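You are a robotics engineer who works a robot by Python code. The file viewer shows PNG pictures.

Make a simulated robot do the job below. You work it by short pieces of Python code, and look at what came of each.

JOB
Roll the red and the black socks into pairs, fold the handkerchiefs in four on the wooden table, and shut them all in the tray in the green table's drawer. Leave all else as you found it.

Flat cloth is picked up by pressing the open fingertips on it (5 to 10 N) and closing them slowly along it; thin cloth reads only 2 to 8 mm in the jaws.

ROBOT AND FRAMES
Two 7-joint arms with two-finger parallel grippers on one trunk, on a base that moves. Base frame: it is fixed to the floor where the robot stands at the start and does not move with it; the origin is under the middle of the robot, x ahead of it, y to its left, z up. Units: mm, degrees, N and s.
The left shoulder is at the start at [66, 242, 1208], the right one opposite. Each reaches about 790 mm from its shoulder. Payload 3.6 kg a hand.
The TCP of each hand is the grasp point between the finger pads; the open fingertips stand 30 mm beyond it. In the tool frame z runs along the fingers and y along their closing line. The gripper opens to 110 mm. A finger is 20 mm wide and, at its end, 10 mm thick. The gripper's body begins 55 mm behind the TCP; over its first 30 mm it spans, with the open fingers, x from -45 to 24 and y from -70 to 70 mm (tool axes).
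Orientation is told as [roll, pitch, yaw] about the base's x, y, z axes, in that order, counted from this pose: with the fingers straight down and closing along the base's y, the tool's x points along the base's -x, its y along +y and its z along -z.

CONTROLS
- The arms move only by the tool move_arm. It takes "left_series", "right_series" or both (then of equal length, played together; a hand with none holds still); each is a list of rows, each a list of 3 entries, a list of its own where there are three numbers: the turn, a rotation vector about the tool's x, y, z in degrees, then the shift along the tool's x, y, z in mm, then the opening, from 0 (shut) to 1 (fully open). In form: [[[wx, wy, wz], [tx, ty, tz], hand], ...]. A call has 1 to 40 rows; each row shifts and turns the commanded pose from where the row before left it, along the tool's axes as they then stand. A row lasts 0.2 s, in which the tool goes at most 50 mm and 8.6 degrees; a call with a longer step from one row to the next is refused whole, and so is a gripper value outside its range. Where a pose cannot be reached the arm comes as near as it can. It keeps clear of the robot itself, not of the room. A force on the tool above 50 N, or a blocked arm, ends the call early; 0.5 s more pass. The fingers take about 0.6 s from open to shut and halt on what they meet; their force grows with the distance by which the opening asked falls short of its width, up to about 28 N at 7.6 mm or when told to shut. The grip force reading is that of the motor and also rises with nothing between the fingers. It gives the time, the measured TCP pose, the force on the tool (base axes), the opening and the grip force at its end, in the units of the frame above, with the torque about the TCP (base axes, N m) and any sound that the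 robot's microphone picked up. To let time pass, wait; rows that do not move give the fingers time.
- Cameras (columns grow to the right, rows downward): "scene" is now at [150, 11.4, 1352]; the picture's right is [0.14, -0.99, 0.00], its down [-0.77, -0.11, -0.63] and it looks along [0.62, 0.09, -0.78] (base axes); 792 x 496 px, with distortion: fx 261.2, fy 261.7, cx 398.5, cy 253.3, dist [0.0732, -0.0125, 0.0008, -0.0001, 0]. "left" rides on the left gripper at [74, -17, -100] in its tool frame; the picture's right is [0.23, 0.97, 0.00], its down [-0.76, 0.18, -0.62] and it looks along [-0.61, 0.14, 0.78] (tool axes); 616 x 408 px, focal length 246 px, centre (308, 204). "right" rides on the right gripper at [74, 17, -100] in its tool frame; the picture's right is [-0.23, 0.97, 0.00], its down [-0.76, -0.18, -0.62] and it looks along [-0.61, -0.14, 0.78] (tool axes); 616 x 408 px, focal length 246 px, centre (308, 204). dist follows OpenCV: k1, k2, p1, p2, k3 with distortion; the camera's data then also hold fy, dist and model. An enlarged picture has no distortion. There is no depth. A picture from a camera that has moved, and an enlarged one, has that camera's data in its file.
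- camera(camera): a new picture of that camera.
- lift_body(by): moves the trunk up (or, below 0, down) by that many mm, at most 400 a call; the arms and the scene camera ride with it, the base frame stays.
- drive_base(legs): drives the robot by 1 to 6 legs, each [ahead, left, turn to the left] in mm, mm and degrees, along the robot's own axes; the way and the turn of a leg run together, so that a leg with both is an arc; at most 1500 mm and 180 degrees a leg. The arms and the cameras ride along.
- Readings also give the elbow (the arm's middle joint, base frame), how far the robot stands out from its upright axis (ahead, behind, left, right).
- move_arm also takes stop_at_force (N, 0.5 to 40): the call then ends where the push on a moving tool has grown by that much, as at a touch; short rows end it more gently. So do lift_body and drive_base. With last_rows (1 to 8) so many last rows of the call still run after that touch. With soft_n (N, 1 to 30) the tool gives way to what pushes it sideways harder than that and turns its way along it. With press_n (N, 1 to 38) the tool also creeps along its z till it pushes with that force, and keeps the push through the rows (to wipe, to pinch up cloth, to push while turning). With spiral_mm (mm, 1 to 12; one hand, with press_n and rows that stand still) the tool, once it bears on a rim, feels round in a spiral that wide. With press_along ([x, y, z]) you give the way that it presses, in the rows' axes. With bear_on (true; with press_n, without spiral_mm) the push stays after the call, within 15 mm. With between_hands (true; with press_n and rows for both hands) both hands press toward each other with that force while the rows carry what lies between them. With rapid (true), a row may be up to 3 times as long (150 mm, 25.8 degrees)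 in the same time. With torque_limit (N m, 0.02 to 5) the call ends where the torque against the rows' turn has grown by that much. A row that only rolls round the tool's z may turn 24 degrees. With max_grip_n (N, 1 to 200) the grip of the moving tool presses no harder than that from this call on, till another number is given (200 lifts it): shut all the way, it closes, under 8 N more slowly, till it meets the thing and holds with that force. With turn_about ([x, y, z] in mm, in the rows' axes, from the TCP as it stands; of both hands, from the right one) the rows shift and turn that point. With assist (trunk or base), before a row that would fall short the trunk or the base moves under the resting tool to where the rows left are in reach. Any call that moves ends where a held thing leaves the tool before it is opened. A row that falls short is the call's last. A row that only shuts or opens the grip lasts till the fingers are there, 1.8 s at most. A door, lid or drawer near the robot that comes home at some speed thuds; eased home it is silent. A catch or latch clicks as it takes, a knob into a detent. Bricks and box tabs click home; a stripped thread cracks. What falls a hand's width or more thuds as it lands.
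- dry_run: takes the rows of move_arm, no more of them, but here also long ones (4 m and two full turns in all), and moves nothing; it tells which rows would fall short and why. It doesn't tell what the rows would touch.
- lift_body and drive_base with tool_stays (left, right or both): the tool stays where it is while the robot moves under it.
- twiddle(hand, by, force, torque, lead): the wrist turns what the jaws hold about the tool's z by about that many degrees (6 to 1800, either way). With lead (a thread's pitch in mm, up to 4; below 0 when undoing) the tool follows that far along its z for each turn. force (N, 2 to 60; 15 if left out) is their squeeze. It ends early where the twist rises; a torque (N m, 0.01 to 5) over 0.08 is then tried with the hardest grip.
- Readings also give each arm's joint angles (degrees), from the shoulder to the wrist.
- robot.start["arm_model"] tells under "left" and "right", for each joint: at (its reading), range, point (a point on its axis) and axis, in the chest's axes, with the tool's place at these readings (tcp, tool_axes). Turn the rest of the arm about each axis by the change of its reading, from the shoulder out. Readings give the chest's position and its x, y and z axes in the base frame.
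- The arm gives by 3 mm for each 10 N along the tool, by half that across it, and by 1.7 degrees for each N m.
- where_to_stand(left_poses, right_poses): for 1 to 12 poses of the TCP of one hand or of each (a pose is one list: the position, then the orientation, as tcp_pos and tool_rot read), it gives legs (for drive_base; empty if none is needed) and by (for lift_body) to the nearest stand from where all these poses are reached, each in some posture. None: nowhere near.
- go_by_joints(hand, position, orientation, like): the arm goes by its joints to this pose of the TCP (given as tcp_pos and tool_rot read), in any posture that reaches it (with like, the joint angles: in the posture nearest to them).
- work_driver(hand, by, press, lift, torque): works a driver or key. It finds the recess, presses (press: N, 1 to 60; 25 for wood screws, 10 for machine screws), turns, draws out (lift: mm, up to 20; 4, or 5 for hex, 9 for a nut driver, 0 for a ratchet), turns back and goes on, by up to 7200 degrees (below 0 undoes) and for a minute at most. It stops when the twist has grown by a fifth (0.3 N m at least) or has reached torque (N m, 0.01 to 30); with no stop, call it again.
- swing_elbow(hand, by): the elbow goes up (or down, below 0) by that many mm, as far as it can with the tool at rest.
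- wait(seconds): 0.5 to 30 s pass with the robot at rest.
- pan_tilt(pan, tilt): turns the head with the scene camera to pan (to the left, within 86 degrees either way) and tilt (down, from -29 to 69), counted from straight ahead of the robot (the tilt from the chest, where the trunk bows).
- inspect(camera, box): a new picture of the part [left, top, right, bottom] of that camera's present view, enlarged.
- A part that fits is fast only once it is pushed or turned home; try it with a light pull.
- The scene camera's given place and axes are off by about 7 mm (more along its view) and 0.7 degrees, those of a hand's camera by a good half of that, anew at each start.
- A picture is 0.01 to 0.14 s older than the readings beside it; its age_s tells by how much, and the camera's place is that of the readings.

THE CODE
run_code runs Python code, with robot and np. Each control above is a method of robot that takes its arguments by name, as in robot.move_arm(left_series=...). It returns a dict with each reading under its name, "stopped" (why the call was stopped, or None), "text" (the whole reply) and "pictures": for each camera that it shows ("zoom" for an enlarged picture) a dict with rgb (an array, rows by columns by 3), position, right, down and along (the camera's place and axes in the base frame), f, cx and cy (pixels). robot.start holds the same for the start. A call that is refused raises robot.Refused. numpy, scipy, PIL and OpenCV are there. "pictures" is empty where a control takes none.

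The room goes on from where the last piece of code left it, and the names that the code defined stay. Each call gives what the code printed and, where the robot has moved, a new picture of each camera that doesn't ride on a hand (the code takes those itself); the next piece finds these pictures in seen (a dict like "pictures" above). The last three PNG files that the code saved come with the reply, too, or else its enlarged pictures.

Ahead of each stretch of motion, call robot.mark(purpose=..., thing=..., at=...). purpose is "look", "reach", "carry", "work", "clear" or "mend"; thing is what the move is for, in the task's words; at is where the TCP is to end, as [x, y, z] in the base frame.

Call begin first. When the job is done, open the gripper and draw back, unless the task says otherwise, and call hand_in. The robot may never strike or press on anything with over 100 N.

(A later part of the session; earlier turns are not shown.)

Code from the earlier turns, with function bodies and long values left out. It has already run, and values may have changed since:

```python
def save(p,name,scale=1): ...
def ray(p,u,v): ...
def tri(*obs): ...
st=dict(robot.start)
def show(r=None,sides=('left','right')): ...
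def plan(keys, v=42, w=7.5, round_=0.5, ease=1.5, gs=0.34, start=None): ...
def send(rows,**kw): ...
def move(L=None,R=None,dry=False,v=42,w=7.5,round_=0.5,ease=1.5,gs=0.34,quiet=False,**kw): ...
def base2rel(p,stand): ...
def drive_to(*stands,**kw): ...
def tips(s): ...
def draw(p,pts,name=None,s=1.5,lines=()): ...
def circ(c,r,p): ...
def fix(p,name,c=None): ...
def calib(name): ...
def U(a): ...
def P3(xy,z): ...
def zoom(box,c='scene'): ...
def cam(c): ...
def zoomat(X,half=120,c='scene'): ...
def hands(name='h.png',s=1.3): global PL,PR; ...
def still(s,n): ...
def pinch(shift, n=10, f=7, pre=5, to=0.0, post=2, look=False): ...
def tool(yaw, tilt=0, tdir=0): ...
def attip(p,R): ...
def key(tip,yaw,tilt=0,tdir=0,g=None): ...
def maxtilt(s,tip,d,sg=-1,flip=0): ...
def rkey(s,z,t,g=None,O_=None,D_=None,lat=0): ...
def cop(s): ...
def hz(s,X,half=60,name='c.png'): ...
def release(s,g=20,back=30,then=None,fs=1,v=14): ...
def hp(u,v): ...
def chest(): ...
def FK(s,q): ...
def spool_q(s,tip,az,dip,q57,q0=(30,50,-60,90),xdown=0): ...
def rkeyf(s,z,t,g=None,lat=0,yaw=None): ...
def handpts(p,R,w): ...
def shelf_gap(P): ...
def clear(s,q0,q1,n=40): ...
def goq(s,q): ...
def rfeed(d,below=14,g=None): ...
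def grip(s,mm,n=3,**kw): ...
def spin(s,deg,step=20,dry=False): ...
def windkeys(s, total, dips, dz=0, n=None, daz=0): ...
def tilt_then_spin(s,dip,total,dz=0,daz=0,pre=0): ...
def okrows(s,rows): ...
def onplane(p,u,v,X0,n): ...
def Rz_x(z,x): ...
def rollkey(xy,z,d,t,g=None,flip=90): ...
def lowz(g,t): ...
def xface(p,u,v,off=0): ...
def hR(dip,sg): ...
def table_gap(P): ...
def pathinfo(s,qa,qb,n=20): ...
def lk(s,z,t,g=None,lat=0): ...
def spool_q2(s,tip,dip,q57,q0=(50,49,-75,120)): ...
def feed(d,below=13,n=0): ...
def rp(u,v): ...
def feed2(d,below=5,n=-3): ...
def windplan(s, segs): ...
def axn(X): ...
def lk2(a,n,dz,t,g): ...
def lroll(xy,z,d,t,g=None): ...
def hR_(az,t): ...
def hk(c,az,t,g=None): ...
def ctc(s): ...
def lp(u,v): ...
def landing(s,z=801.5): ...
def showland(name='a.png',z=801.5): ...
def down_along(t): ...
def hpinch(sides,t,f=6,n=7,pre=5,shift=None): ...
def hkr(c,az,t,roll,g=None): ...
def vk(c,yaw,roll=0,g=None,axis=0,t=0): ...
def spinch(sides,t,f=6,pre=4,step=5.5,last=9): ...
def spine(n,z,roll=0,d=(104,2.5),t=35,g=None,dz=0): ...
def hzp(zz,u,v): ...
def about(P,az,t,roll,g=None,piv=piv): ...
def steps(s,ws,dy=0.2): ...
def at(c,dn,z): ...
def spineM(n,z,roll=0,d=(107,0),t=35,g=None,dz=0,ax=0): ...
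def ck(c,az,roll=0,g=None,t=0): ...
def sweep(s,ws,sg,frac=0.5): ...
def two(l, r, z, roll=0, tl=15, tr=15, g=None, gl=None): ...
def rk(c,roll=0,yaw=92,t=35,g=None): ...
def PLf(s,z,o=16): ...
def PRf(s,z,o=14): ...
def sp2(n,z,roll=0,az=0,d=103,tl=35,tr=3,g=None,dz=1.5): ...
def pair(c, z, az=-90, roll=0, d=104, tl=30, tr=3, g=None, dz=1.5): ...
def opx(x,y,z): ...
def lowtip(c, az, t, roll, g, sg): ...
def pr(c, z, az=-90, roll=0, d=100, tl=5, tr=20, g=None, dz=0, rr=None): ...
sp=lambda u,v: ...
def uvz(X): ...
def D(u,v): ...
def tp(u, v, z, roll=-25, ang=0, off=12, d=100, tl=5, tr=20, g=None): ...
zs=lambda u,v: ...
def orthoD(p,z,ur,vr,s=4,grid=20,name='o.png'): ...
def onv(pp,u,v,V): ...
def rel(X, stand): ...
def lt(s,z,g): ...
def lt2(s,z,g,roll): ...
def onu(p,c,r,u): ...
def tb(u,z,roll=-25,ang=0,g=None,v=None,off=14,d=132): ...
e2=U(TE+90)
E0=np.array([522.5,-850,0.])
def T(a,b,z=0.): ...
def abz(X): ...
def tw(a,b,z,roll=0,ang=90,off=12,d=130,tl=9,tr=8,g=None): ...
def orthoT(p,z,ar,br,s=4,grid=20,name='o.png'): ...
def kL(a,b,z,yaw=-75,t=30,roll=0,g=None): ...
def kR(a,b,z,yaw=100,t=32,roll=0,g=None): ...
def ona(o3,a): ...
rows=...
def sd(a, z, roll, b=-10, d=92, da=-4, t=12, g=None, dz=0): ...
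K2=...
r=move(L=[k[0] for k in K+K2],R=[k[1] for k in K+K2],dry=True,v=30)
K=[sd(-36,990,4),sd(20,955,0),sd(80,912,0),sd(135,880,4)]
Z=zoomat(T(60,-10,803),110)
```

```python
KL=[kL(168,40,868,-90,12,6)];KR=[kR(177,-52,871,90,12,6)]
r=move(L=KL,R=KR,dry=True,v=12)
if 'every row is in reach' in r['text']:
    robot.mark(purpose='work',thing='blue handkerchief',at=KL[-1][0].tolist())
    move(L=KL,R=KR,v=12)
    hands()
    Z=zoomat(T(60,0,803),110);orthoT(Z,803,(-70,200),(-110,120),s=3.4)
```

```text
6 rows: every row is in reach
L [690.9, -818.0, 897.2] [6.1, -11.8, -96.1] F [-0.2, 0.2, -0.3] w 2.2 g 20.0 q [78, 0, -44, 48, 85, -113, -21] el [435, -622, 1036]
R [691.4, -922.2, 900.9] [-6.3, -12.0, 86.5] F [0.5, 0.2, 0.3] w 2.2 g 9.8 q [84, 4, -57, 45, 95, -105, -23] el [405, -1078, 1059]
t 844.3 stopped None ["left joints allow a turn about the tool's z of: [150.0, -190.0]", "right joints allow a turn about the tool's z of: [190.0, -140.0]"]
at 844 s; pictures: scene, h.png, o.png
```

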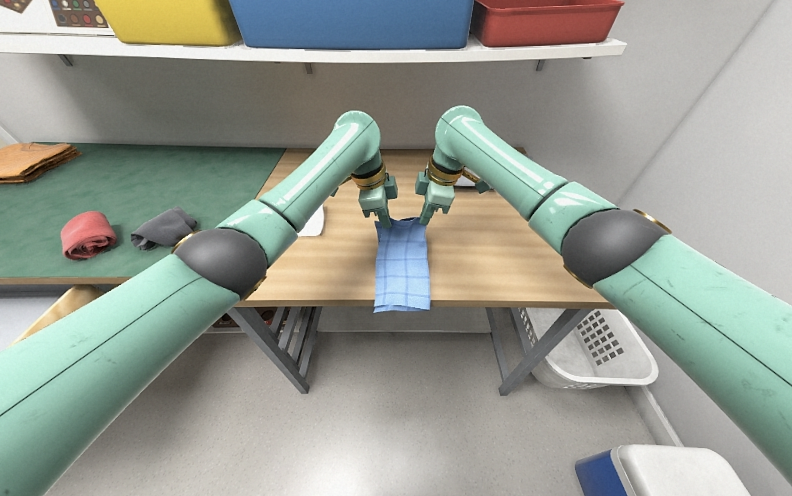

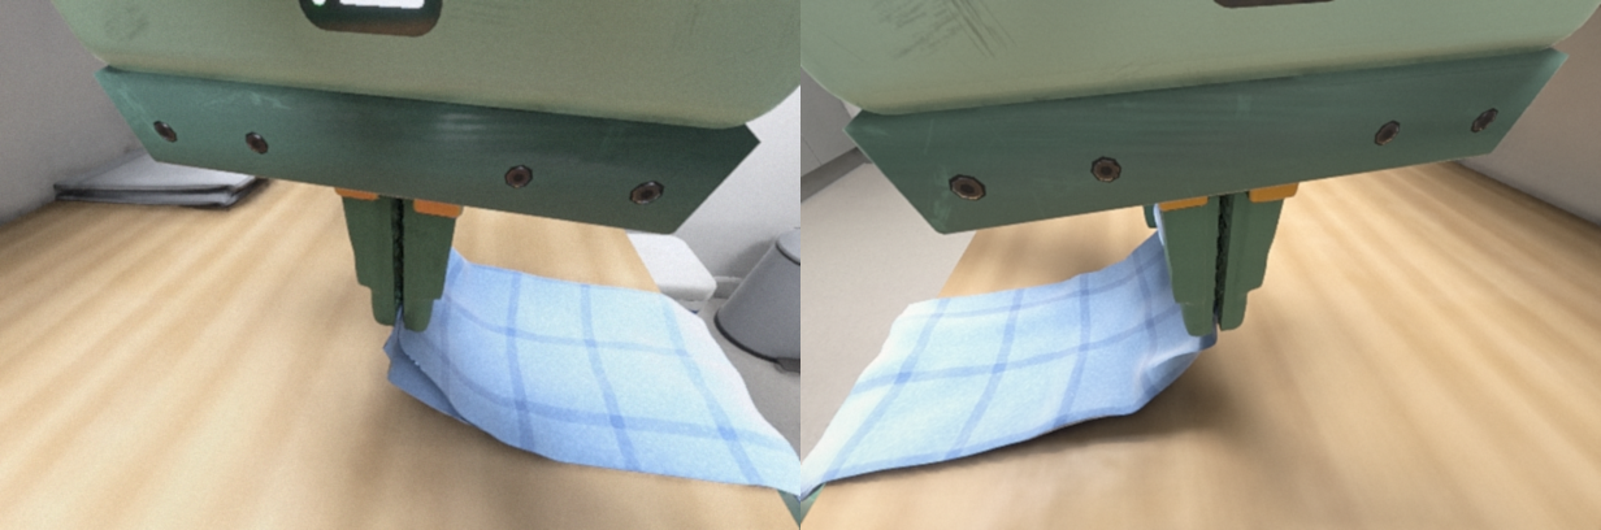

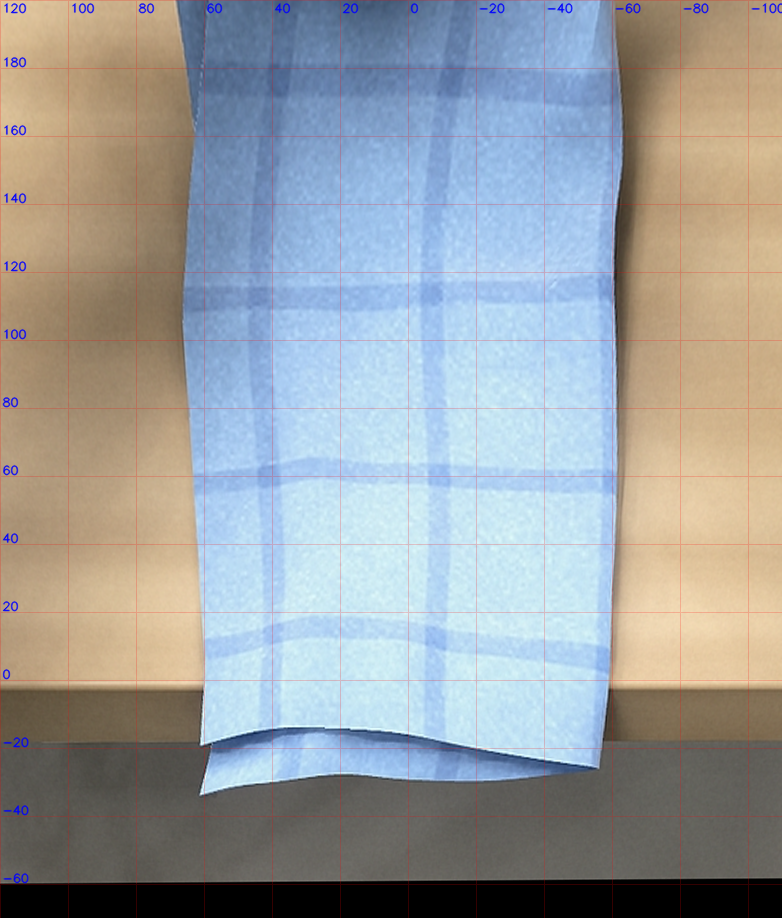

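```python
KL=[kL(142,42,892,-90,12,22),kL(92,44,897,-90,12,40),kL(40,45,868,-90,12,62),kL(9,45,838,-90,12,80),kL(-3,45,819,-90,12,88)]
KR=[kR(145,-50,895,90,12,22),kR(91,-48,899,90,12,40),kR(37,-47,869,90,12,62),kR(5,-47,838,90,12,80),kR(-7,-47,819,90,12,88)]
r=move(L=KL,R=KR,dry=True,v=18,w=6.5)
if 'every row is in reach' in r['text']:
    robot.mark(purpose='work',thing='blue handkerchief',at=KL[-1][0].tolist())
    move(L=KL,R=KR,v=18,w=6.5)
    hands()
    Z=zoomat(T(45,0,806),90);save(Z,'z.png',1.3);orthoT(Z,806,(-70,150),(-110,120),s=3.8)
```

```text
16 rows: every row is in reach
L [495.1, -796.9, 818.8] [88.4, -0.7, -106.5] F [-0.4, -0.9, -0.4] w 2.2 g 20.6 q [33, 29, -80, 110, -41, -78, 27] el [264, -461, 872]
R [481.5, -899.5, 819.8] [-87.8, -0.6, 97.3] F [0.2, 0.1, 0.5] w 2.2 g 9.4 q [42, 30, -91, 111, -34, -88, 34] el [236, -1200, 892]
t 848.5 stopped None ["left joints allow a turn about the tool's z of: [270.0, -190.0]", "right joints allow a turn about the tool's z of: [190.0, -270.0]"]
at 849 s; pictures: scene, h.png, z.png, o.png
```

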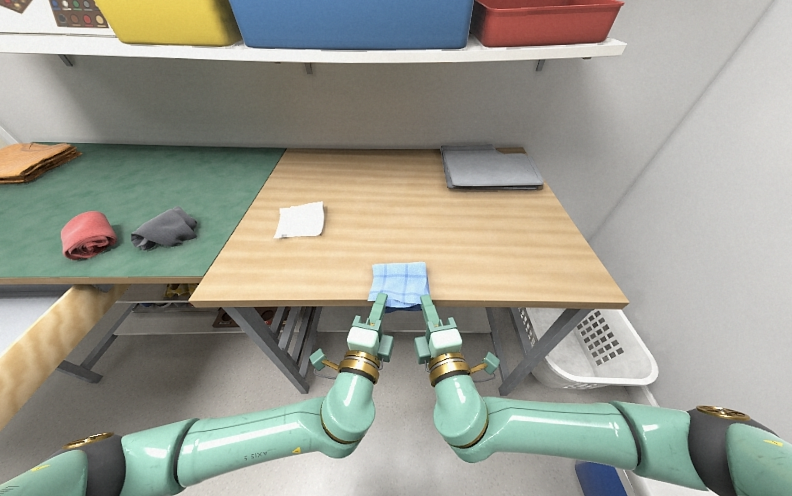

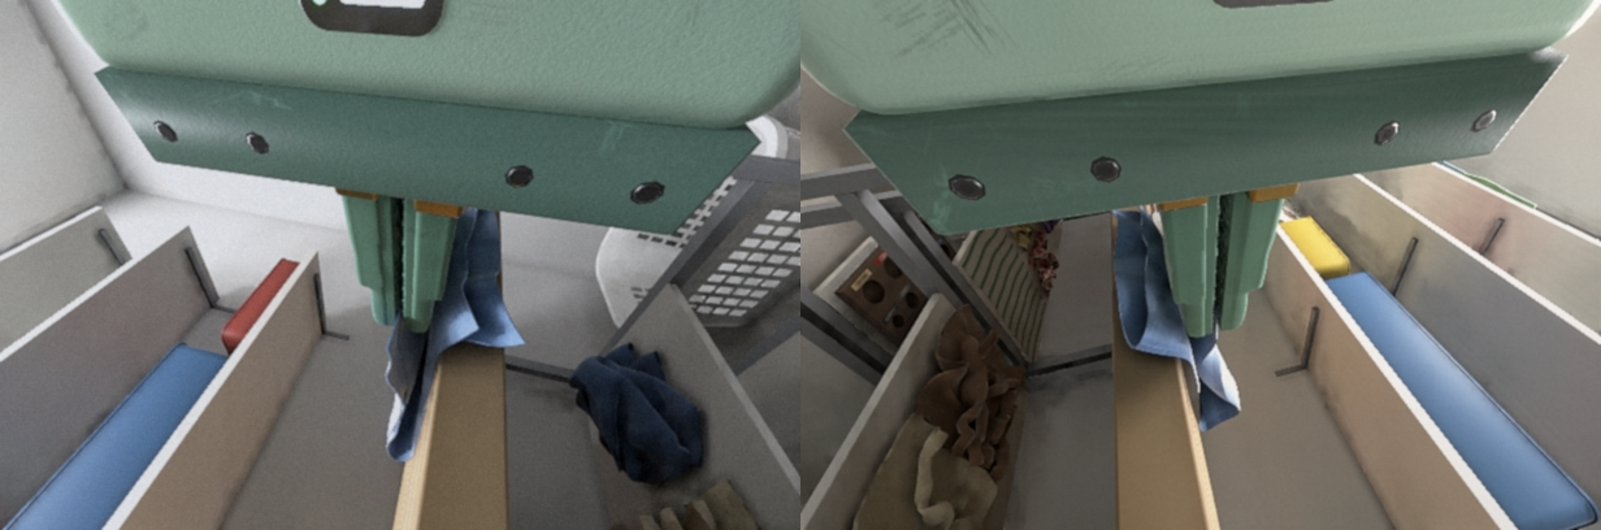

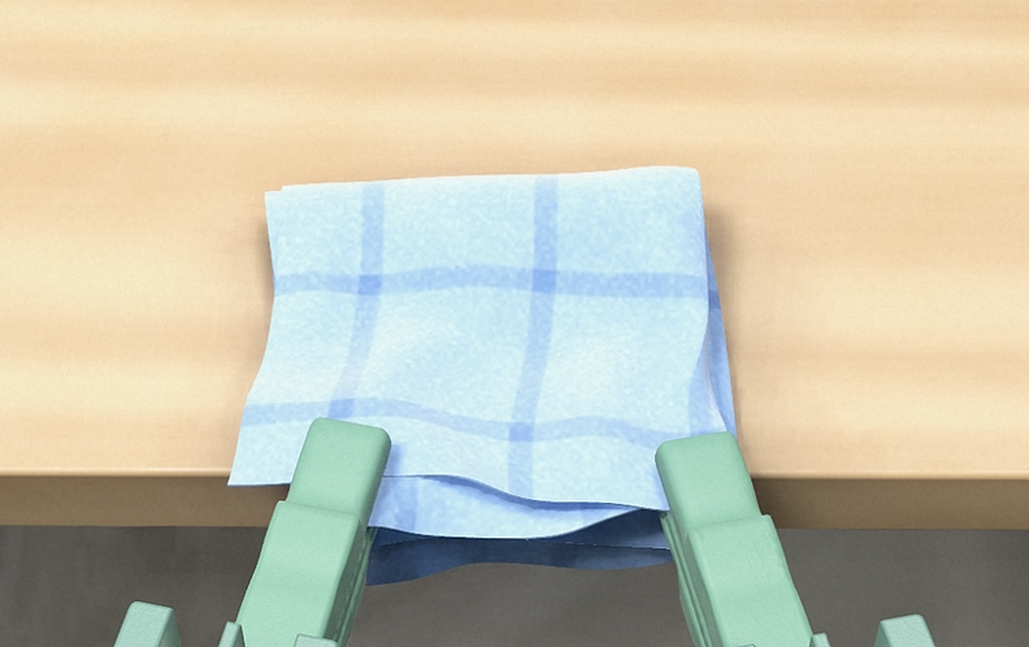

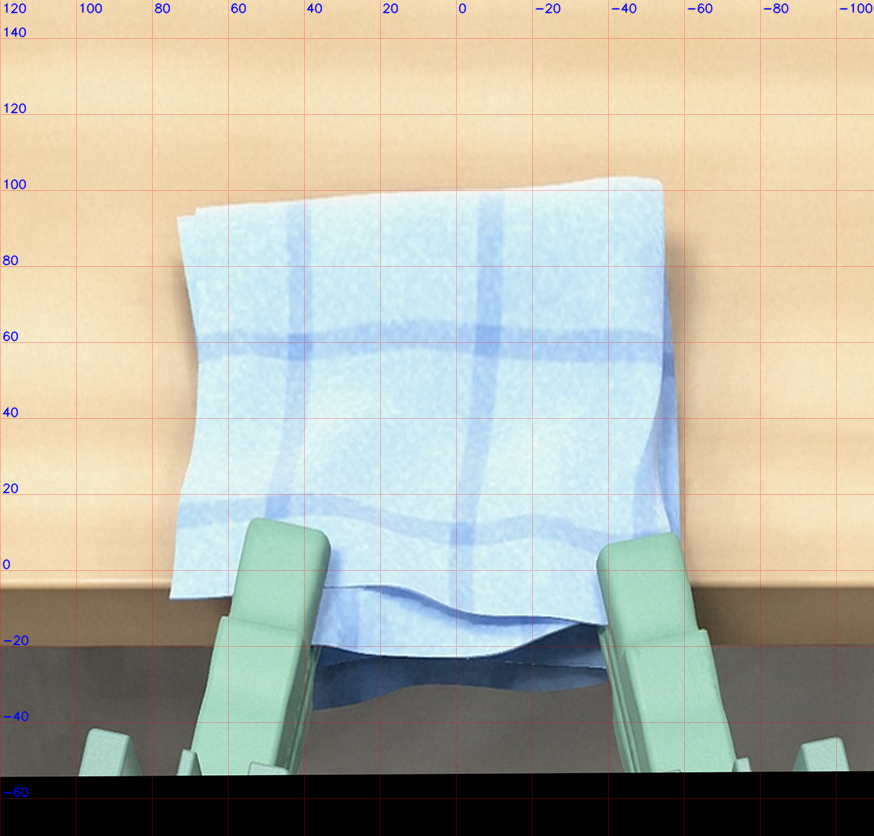

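```python
print(ona(lp(478,328),-20),ona(lp(524,343),-20),ona(rp(1135,347),-20))
KL=[kL(-10,44,817,-90,12,90,0),kL(-10,44,822,-90,12,90,14),kL(-28,47,821,-90,12,90,18),kL(-52,52,818,-90,12,90,24),kL(-56,52,786,-90,12,90,62)]
KR=[kR(-13,-48,817,90,12,90,0),kR(-13,-48,822,90,12,90,14),kR(-30,-51,821,90,12,90,18),kR(-54,-55,818,90,12,90,24),kR(-56,-55,786,90,12,90,62)]
r=move(L=KL,R=KR,dry=True,v=[8,8,12,16,16],gs=0.14)
if 'every row is in reach' in r['text']:
    robot.mark(purpose='work',thing='blue handkerchief',at=KL[0][0].tolist())
    move(L=KL[:1],R=KR[:1],v=8,quiet=True)
    robot.mark(purpose='reach',thing='blue handkerchief',at=KL[-1][0].tolist())
    rows,poses=plan({'left':KL[1:2],'right':KR[1:2]},v=8,gs=0.07,ease=0.5)
    for s_ in rows: rows[s_]+=[[[0,0,0],[0,0,0],14/110]]
    send(rows)
    move(L=KL[2:],R=KR[2:],v=[12,16,16],gs=0.16,round_=0.3)
    hands()
    Z=zoomat(T(35,0,800),90);save(Z,'z.png',1.3)
```

```text
[-20.   62.5 786.8] [-20.   64.7 770.4] [-20.  -66.8 787.8]
9 rows: every row is in reach
L [441.7, -784.6, 786.0] [89.9, 0.1, -106.7] F [-0.3, -0.9, -0.2] w 61.8 g 0.1 q [27, 30, -84, 108, -51, -83, 34] el [232, -452, 863]
R [431.9, -903.7, 786.5] [-89.8, 0.3, 97.1] F [0.1, 0.3, 0.5] w 62.2 g 0.0 q [35, 30, -94, 108, -43, -93, 40] el [205, -1200, 877]
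t 852.3 stopped None ["left joints allow a turn about the tool's z of: [280.0, -150.0]", "right joints allow a turn about the tool's z of: [150.0, -280.0]"]
at 852 s; pictures: scene, h.png, z.png
```

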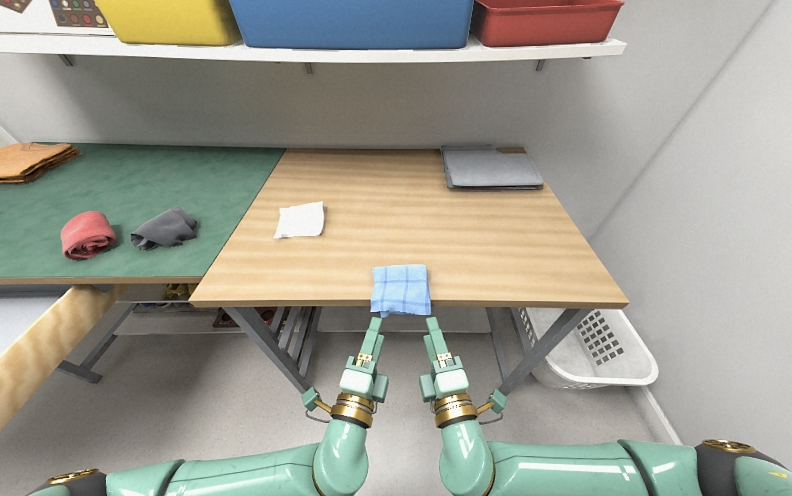

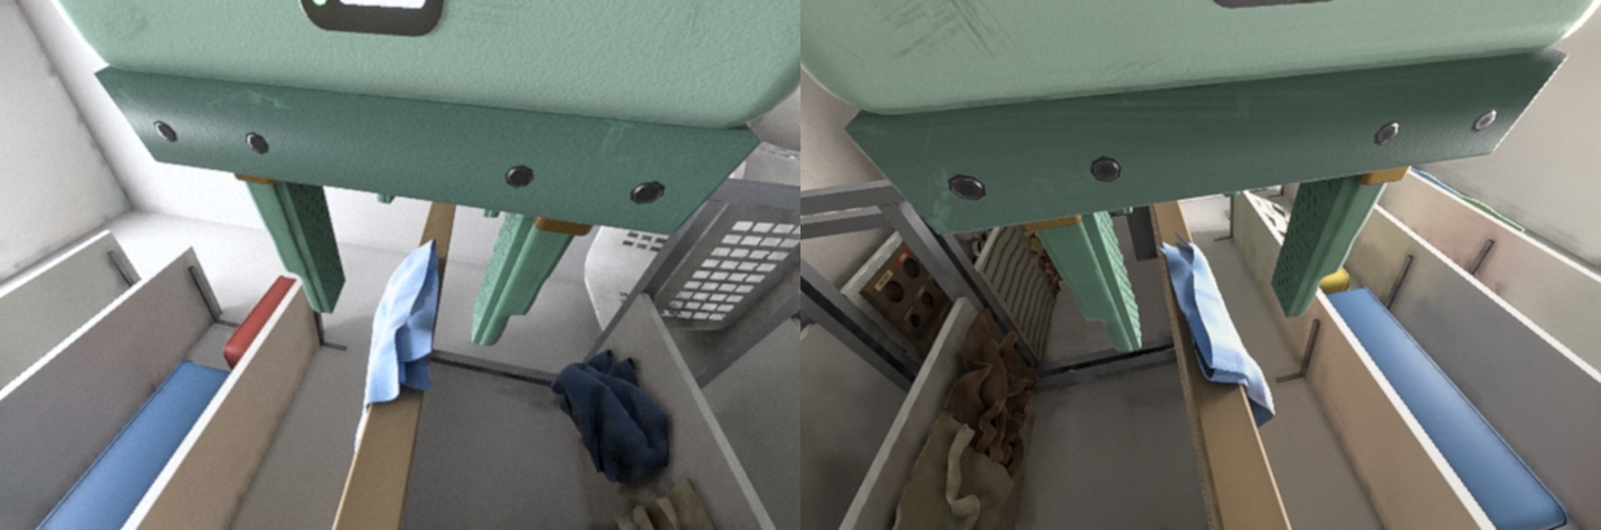

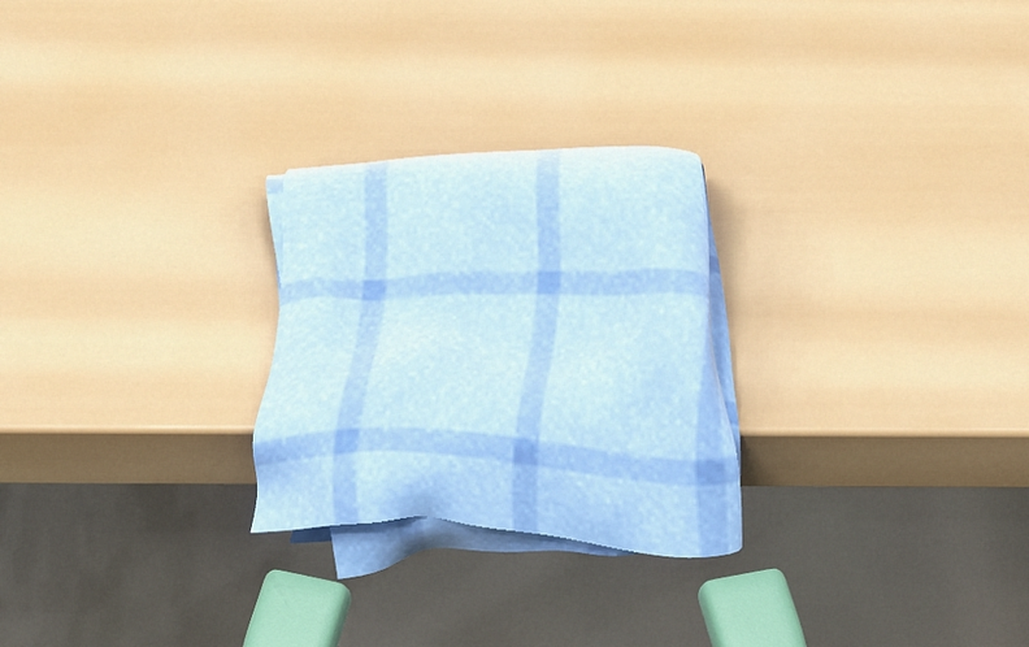

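```python
KL=[kL(-6,39,788,-90,13,90,62)];KR=[kR(-6,-40,788,90,13,90,62)]
r=move(L=KL,R=KR,dry=True,v=14)
if 'every row is in reach' in r['text']:
    move(L=KL,R=KR,v=14,quiet=True)
    Zl=hz('left',T(-8,42,785),45,'l.png');Zr=hz('right',T(-8,-42,785),45,'r.png')
    Z=zoomat(T(0,0,795),70);save(Z,'z.png',1.3);show()
```

```text
6 rows: every row is in reach
L [491.4, -801.8, 788.3] [90.0, 0.0, -107.7] F [-0.6, -0.9, -0.3] w 61.8 g 0.1 q [32, 27, -82, 102, -48, -76, 33] el [260, -470, 866]
R [484.0, -893.0, 787.7] [-89.9, -0.2, 98.0] F [0.1, 0.0, 0.3] w 62.2 g 0.1 q [41, 27, -93, 102, -40, -87, 40] el [236, -1186, 884]
t 853.9 stopped None ["left joints allow a turn about the tool's z of: [270.0, -150.0]", "right joints allow a turn about the tool's z of: [150.0, -270.0]"]
at 854 s; pictures: scene, l.png, r.png, z.png
```

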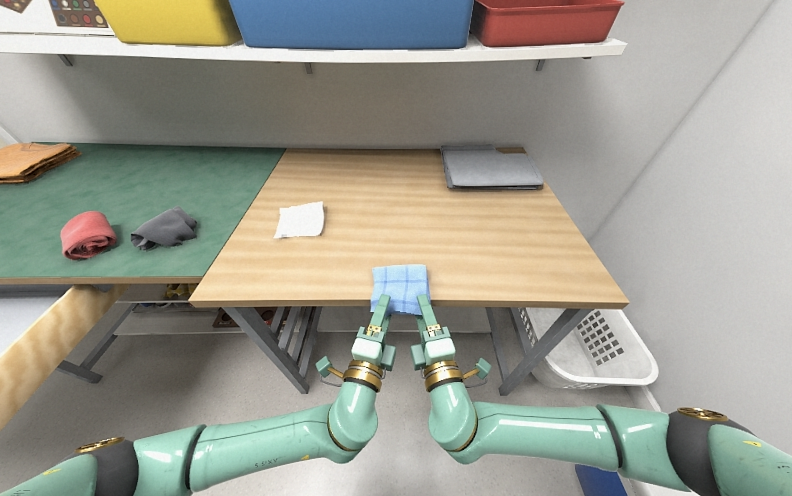

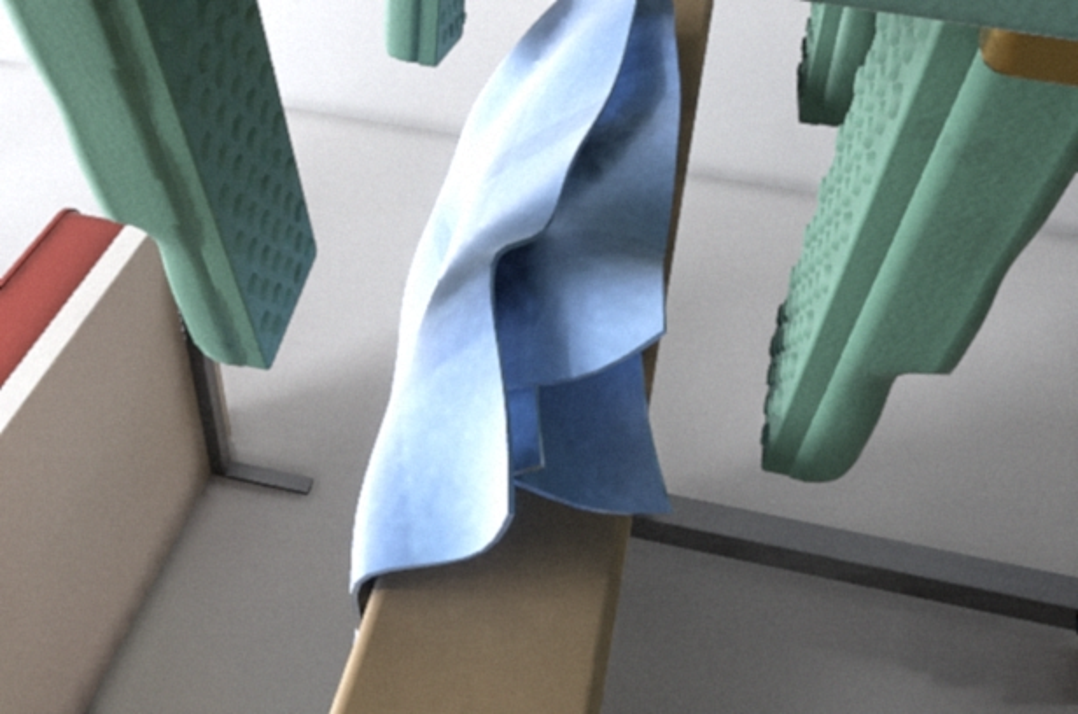

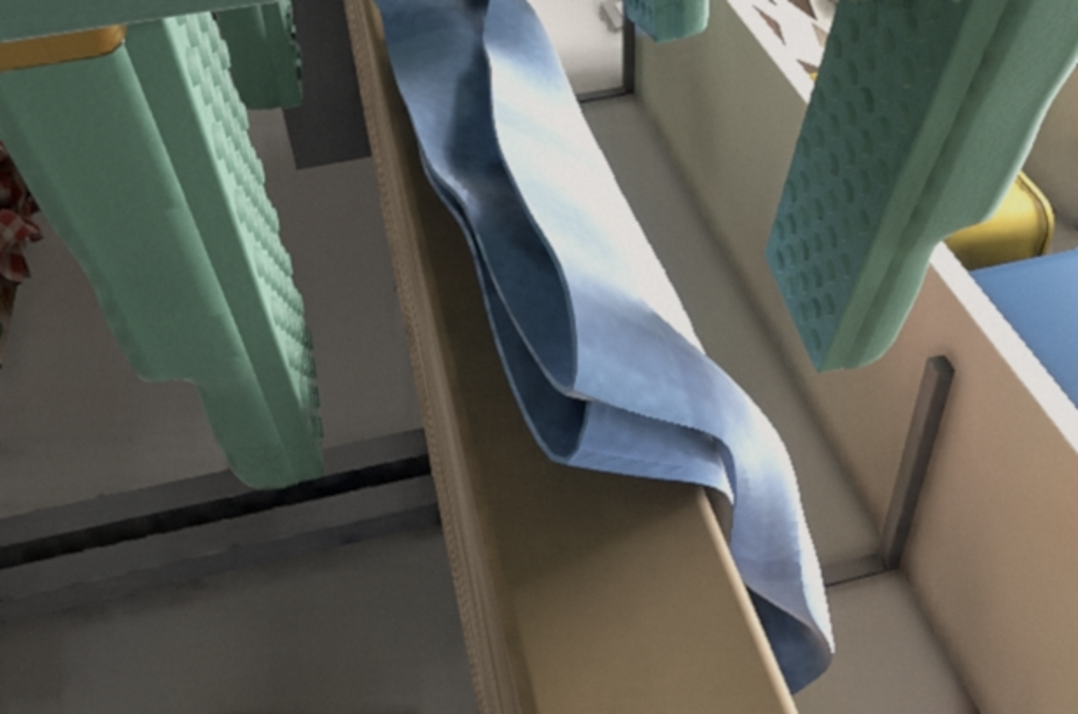

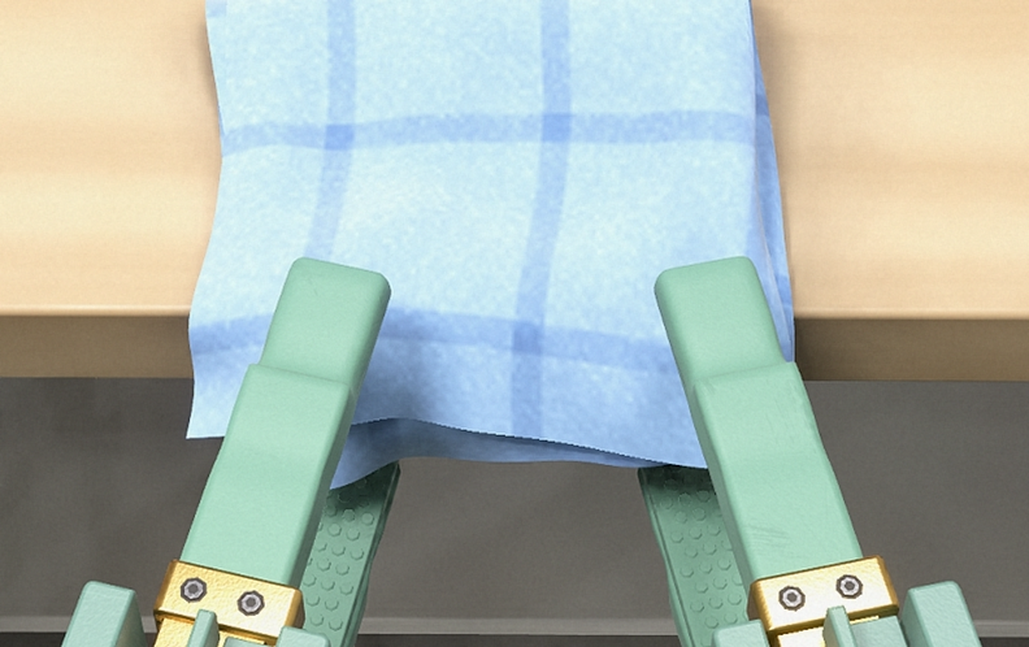

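```python
X,e=tri(lp(431,389),hzp(Zl,668,512));print('outer bottom corner',abz(X),e)
X,e=tri(lp(430,358),hzp(Zl,665,332));print('inner top corner',abz(X),e)
for b_ in (58,61,64):
    o,w=ray(*hzp(Zl,668,512));t=(b_-(o-E0)@e2)/(w@e2);print(b_,abz(o+t*w))
o,w=ray(*hzp(Zl,765,470));print('tip corner L',[abz(o+w*(b_-(o-E0)@e2)/(w@e2)) for b_ in (47,49)])
print([ona(hzp(Zl,625,560),a_) for a_ in (-2,-5)],[ona(hzp(Zl,360,640),a_) for a_ in (-2,-5)])
X,e=tri(rp(1205,380),hzp(Zr,552,460));print('lower loop',abz(X),e)
print([ona(hzp(Zr,480,280),a_) for a_ in (-8,-12,-16)])
```

```text
outer bottom corner [ -6.2  60.  766.2] [0.1, 0.1]
inner top corner [-35.2  61.3 769.9] [0.4, 0.4]
58 [ -3.6  58.  766.1]
61 [ -7.5  61.  766.3]
64 [-11.5  64.  766.6]
tip corner L [array([ -1.1,  47. , 755. ]), array([ -3.5,  49. , 755.4])]
[array([ -2. ,  64.4, 770.1]), array([ -5. ,  66.5, 770.1])] [array([ -2. ,  80.8, 795.7]), array([ -5. ,  82.4, 795.1])]
lower loop [-14.2 -62.5 781.6] [0.6, 0.6]
[array([ -8. , -26.5, 780.6]), array([-12. , -30.7, 780.1]), array([-16. , -35. , 779.6])]
at 854 s; pictures: none, as the robot has not moved
```

```python
rows,poses=plan({'right':[kR(-5.5,-43,789,90,13,90,44),kR(-6,-43,794,90,13,90,30),kR(-11,-43,804,90,13,90,14),kR(-12,-43,806,90,13,90,0)]},v=6,gs=0.09,ease=0.5,round_=0.2)
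rows['right']+=[[[0,0,0],[0,0,0],0]]
r=send(rows);show(r,('right',))
Zl2=hz('left',T(-8,42,785),45,'l.png');Zr=hz('right',T(-8,-42,800),40,'r.png')
Z=zoomat(T(0,0,795),70);save(Z,'z.png',1.3)
```

```text
R [477.2, -896.4, 805.3] [-90.3, 0.3, 98.6] F [0.3, 0.1, 0.3] w 10.2 g 23.4 q [41, 29, -93, 107, -39, -87, 38] el [234, -1196, 888]
t 856.1 stopped None ["right joints allow a turn about the tool's z of: [160.0, -270.0]"]
at 856 s; pictures: scene, l.png, r.png, z.png
```

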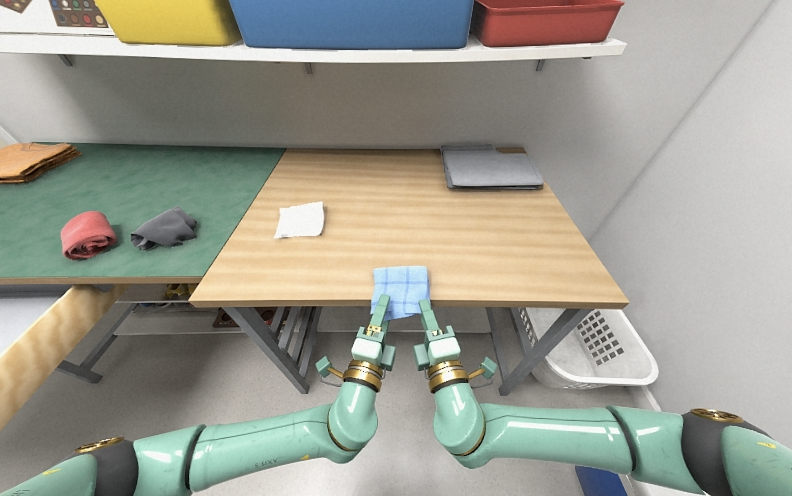

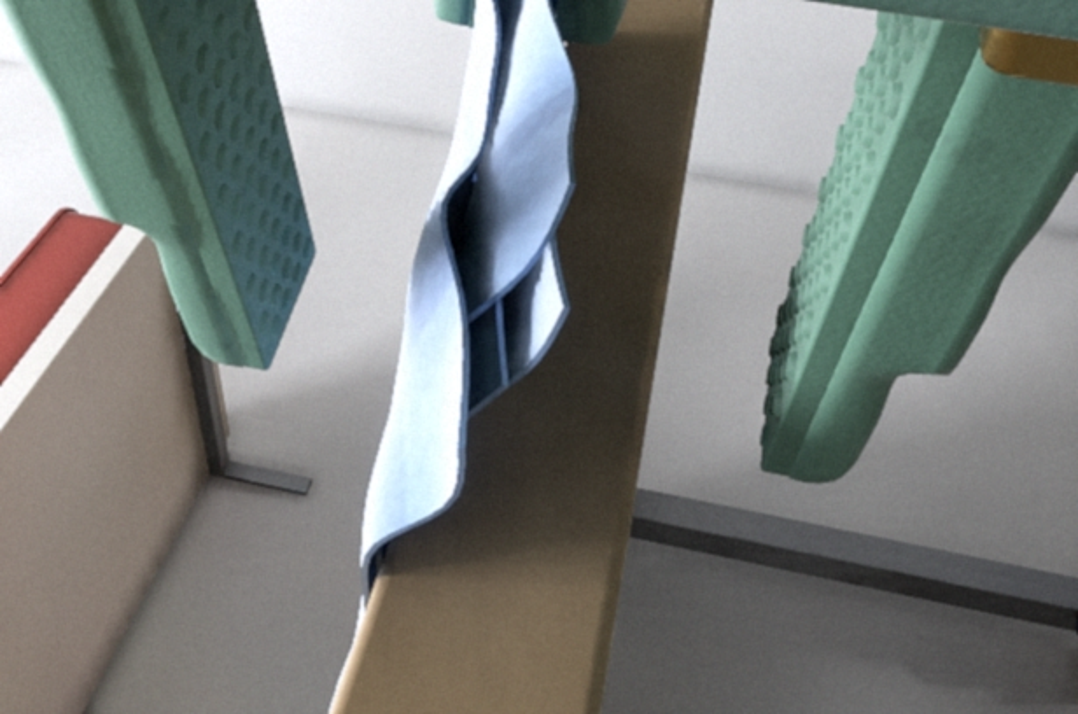

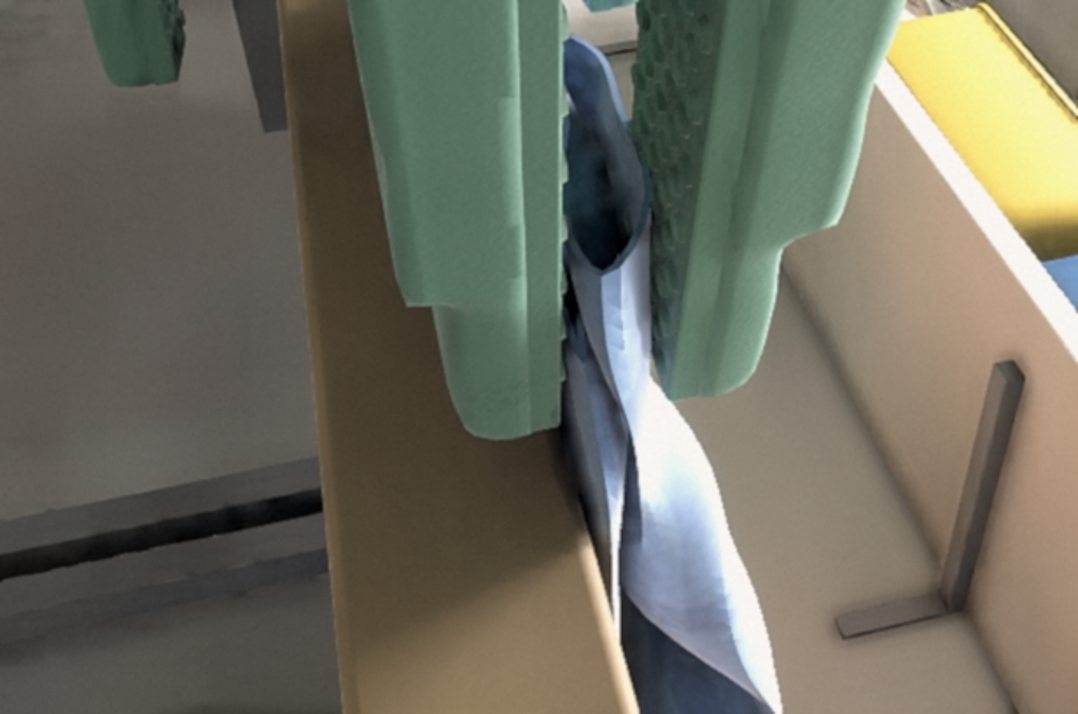

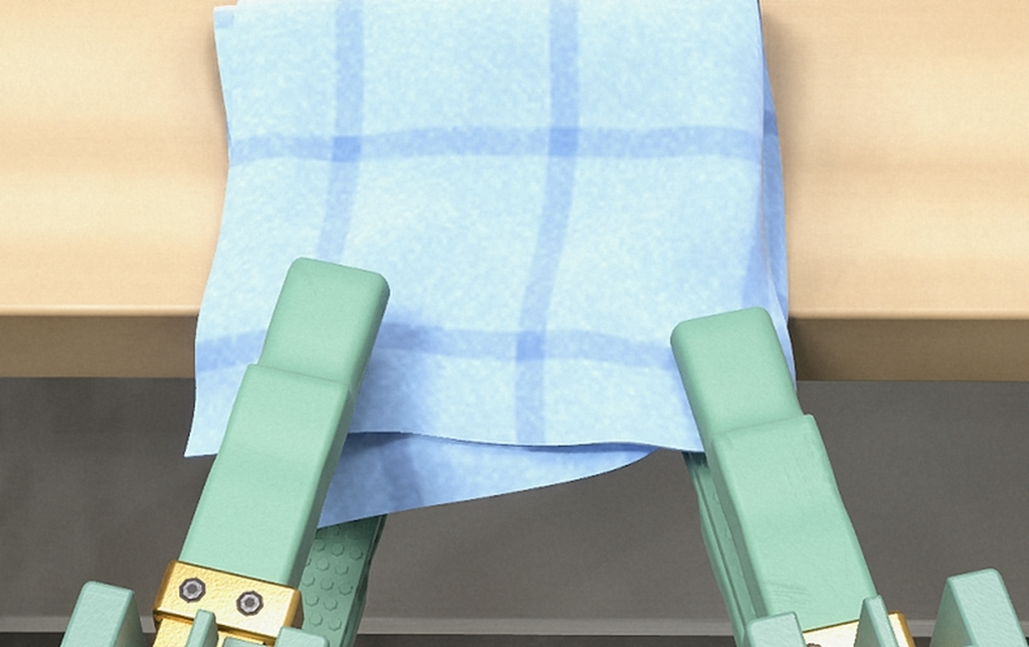

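```python
rows,poses=plan({'left':[kL(-10,41,797,-90,13,90,40),kL(-12,41,804,-90,13,90,16),kL(-13,41,805,-90,13,90,0)]},v=6,gs=0.1,ease=0.5,round_=0.2)
rows['left']+=[[[0,0,0],[0,0,0],0]]
r=send(rows);show(r)
Zl2=hz('left',T(-12,45,803),40,'l.png')
Z=zoomat(T(20,0,800),85);save(Z,'z.png',1.3)
```

```text
L [484.8, -798.9, 804.9] [90.2, 0.1, -107.7] F [-0.4, -1.0, -0.7] w 3.2 g 23.5 q [32, 28, -81, 107, -47, -77, 30] el [257, -463, 868]
R [477.3, -896.5, 805.3] [-90.3, 0.3, 98.6] F [0.1, 0.2, 0.3] w 10.2 g 24.0 q [41, 29, -93, 107, -39, -87, 38] el [234, -1196, 888]
t 858.0 stopped None ["left joints allow a turn about the tool's z of: [270.0, -160.0]"]
at 858 s; pictures: scene, l.png, z.png
```

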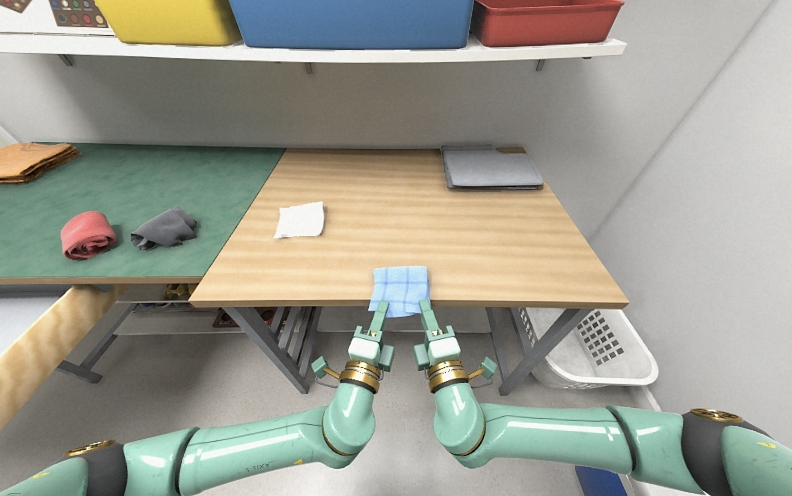

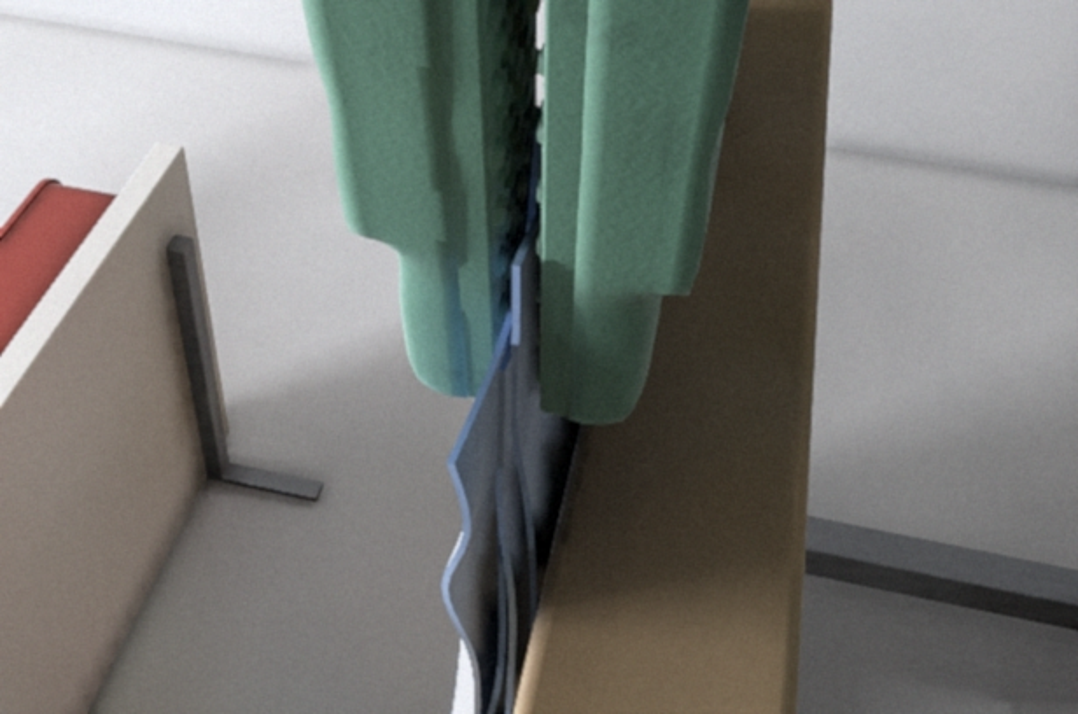

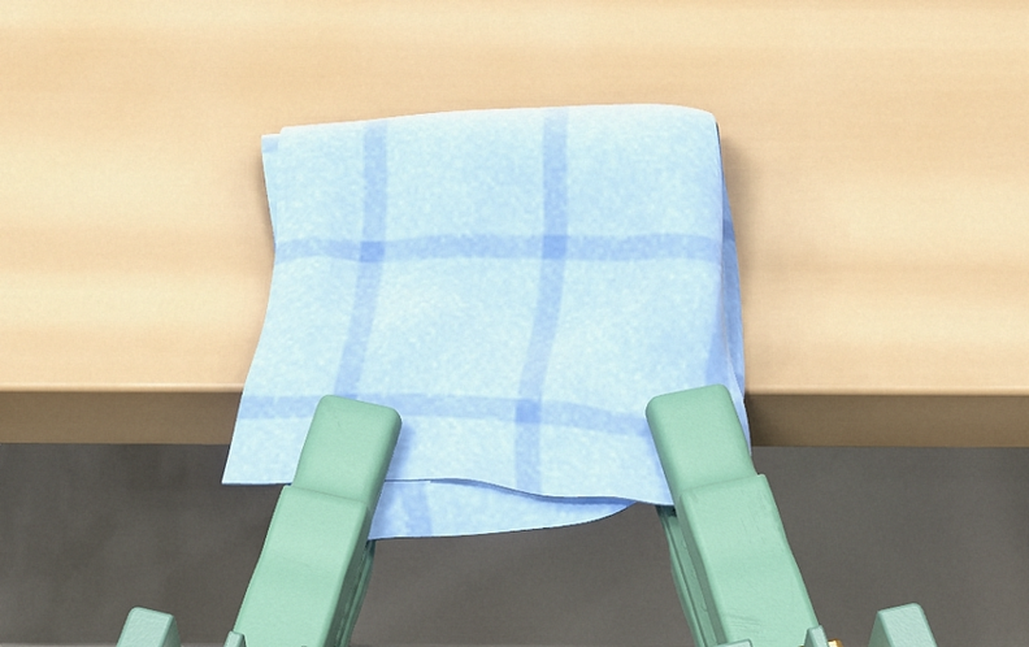

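```python
def hd(a,z,roll,b=-1,d=84,g=None,t=13): return kL(a,b+d/2,z,-90,t,roll,g),kR(a+np.sin(np.radians(roll)),b-d/2,z,90,t,roll,g)
K=[hd(-18,840,78),hd(-24,900,48),hd(-24,950,20)]
r=move(L=[k[0] for k in K],R=[k[1] for k in K],dry=True,v=26)
if 'every row is in reach' in r['text']:
    robot.mark(purpose='carry',thing='blue handkerchief',at=[float(x) for x in (*D(500,265),980)])
    move(L=[k[0] for k in K],R=[k[1] for k in K],v=[14,24,24],quiet=True)
    if st['left_width']>1 and st['right_width']>1:
        drive_to((80,-350,-4.4),(*D(42,220),-4.3))
    hands()
    print(uvz(ctc('left')),uvz(ctc('right')))
    Z=zoomat((ctc('left')+ctc('right'))/2-[0,0,45],90);save(Z,'z.png',1.3)
```

```text
11 rows: every row is in reach
L [522.1, 229.3, 977.4] [20.6, -12.2, -99.4] F [-0.4, -0.2, -0.5] w 3.2 g 23.1 q [63, 16, -46, 123, 114, -154, 45] el [429, 497, 965]
R [514.9, 131.1, 978.3] [-20.2, -12.3, 89.7] F [0.3, -0.2, 0.3] w 3.5 g 4.5 q [69, 21, -52, 123, 110, -141, 40] el [387, -139, 992]
t 867.5 stopped None []
[60.3, 218.2, -4.6] [132.4, 212.6, 1140.3]
[514.3 270.7 947.8] [514.2 166.3 948.7]
at 868 s; pictures: scene, h.png, z.png
```

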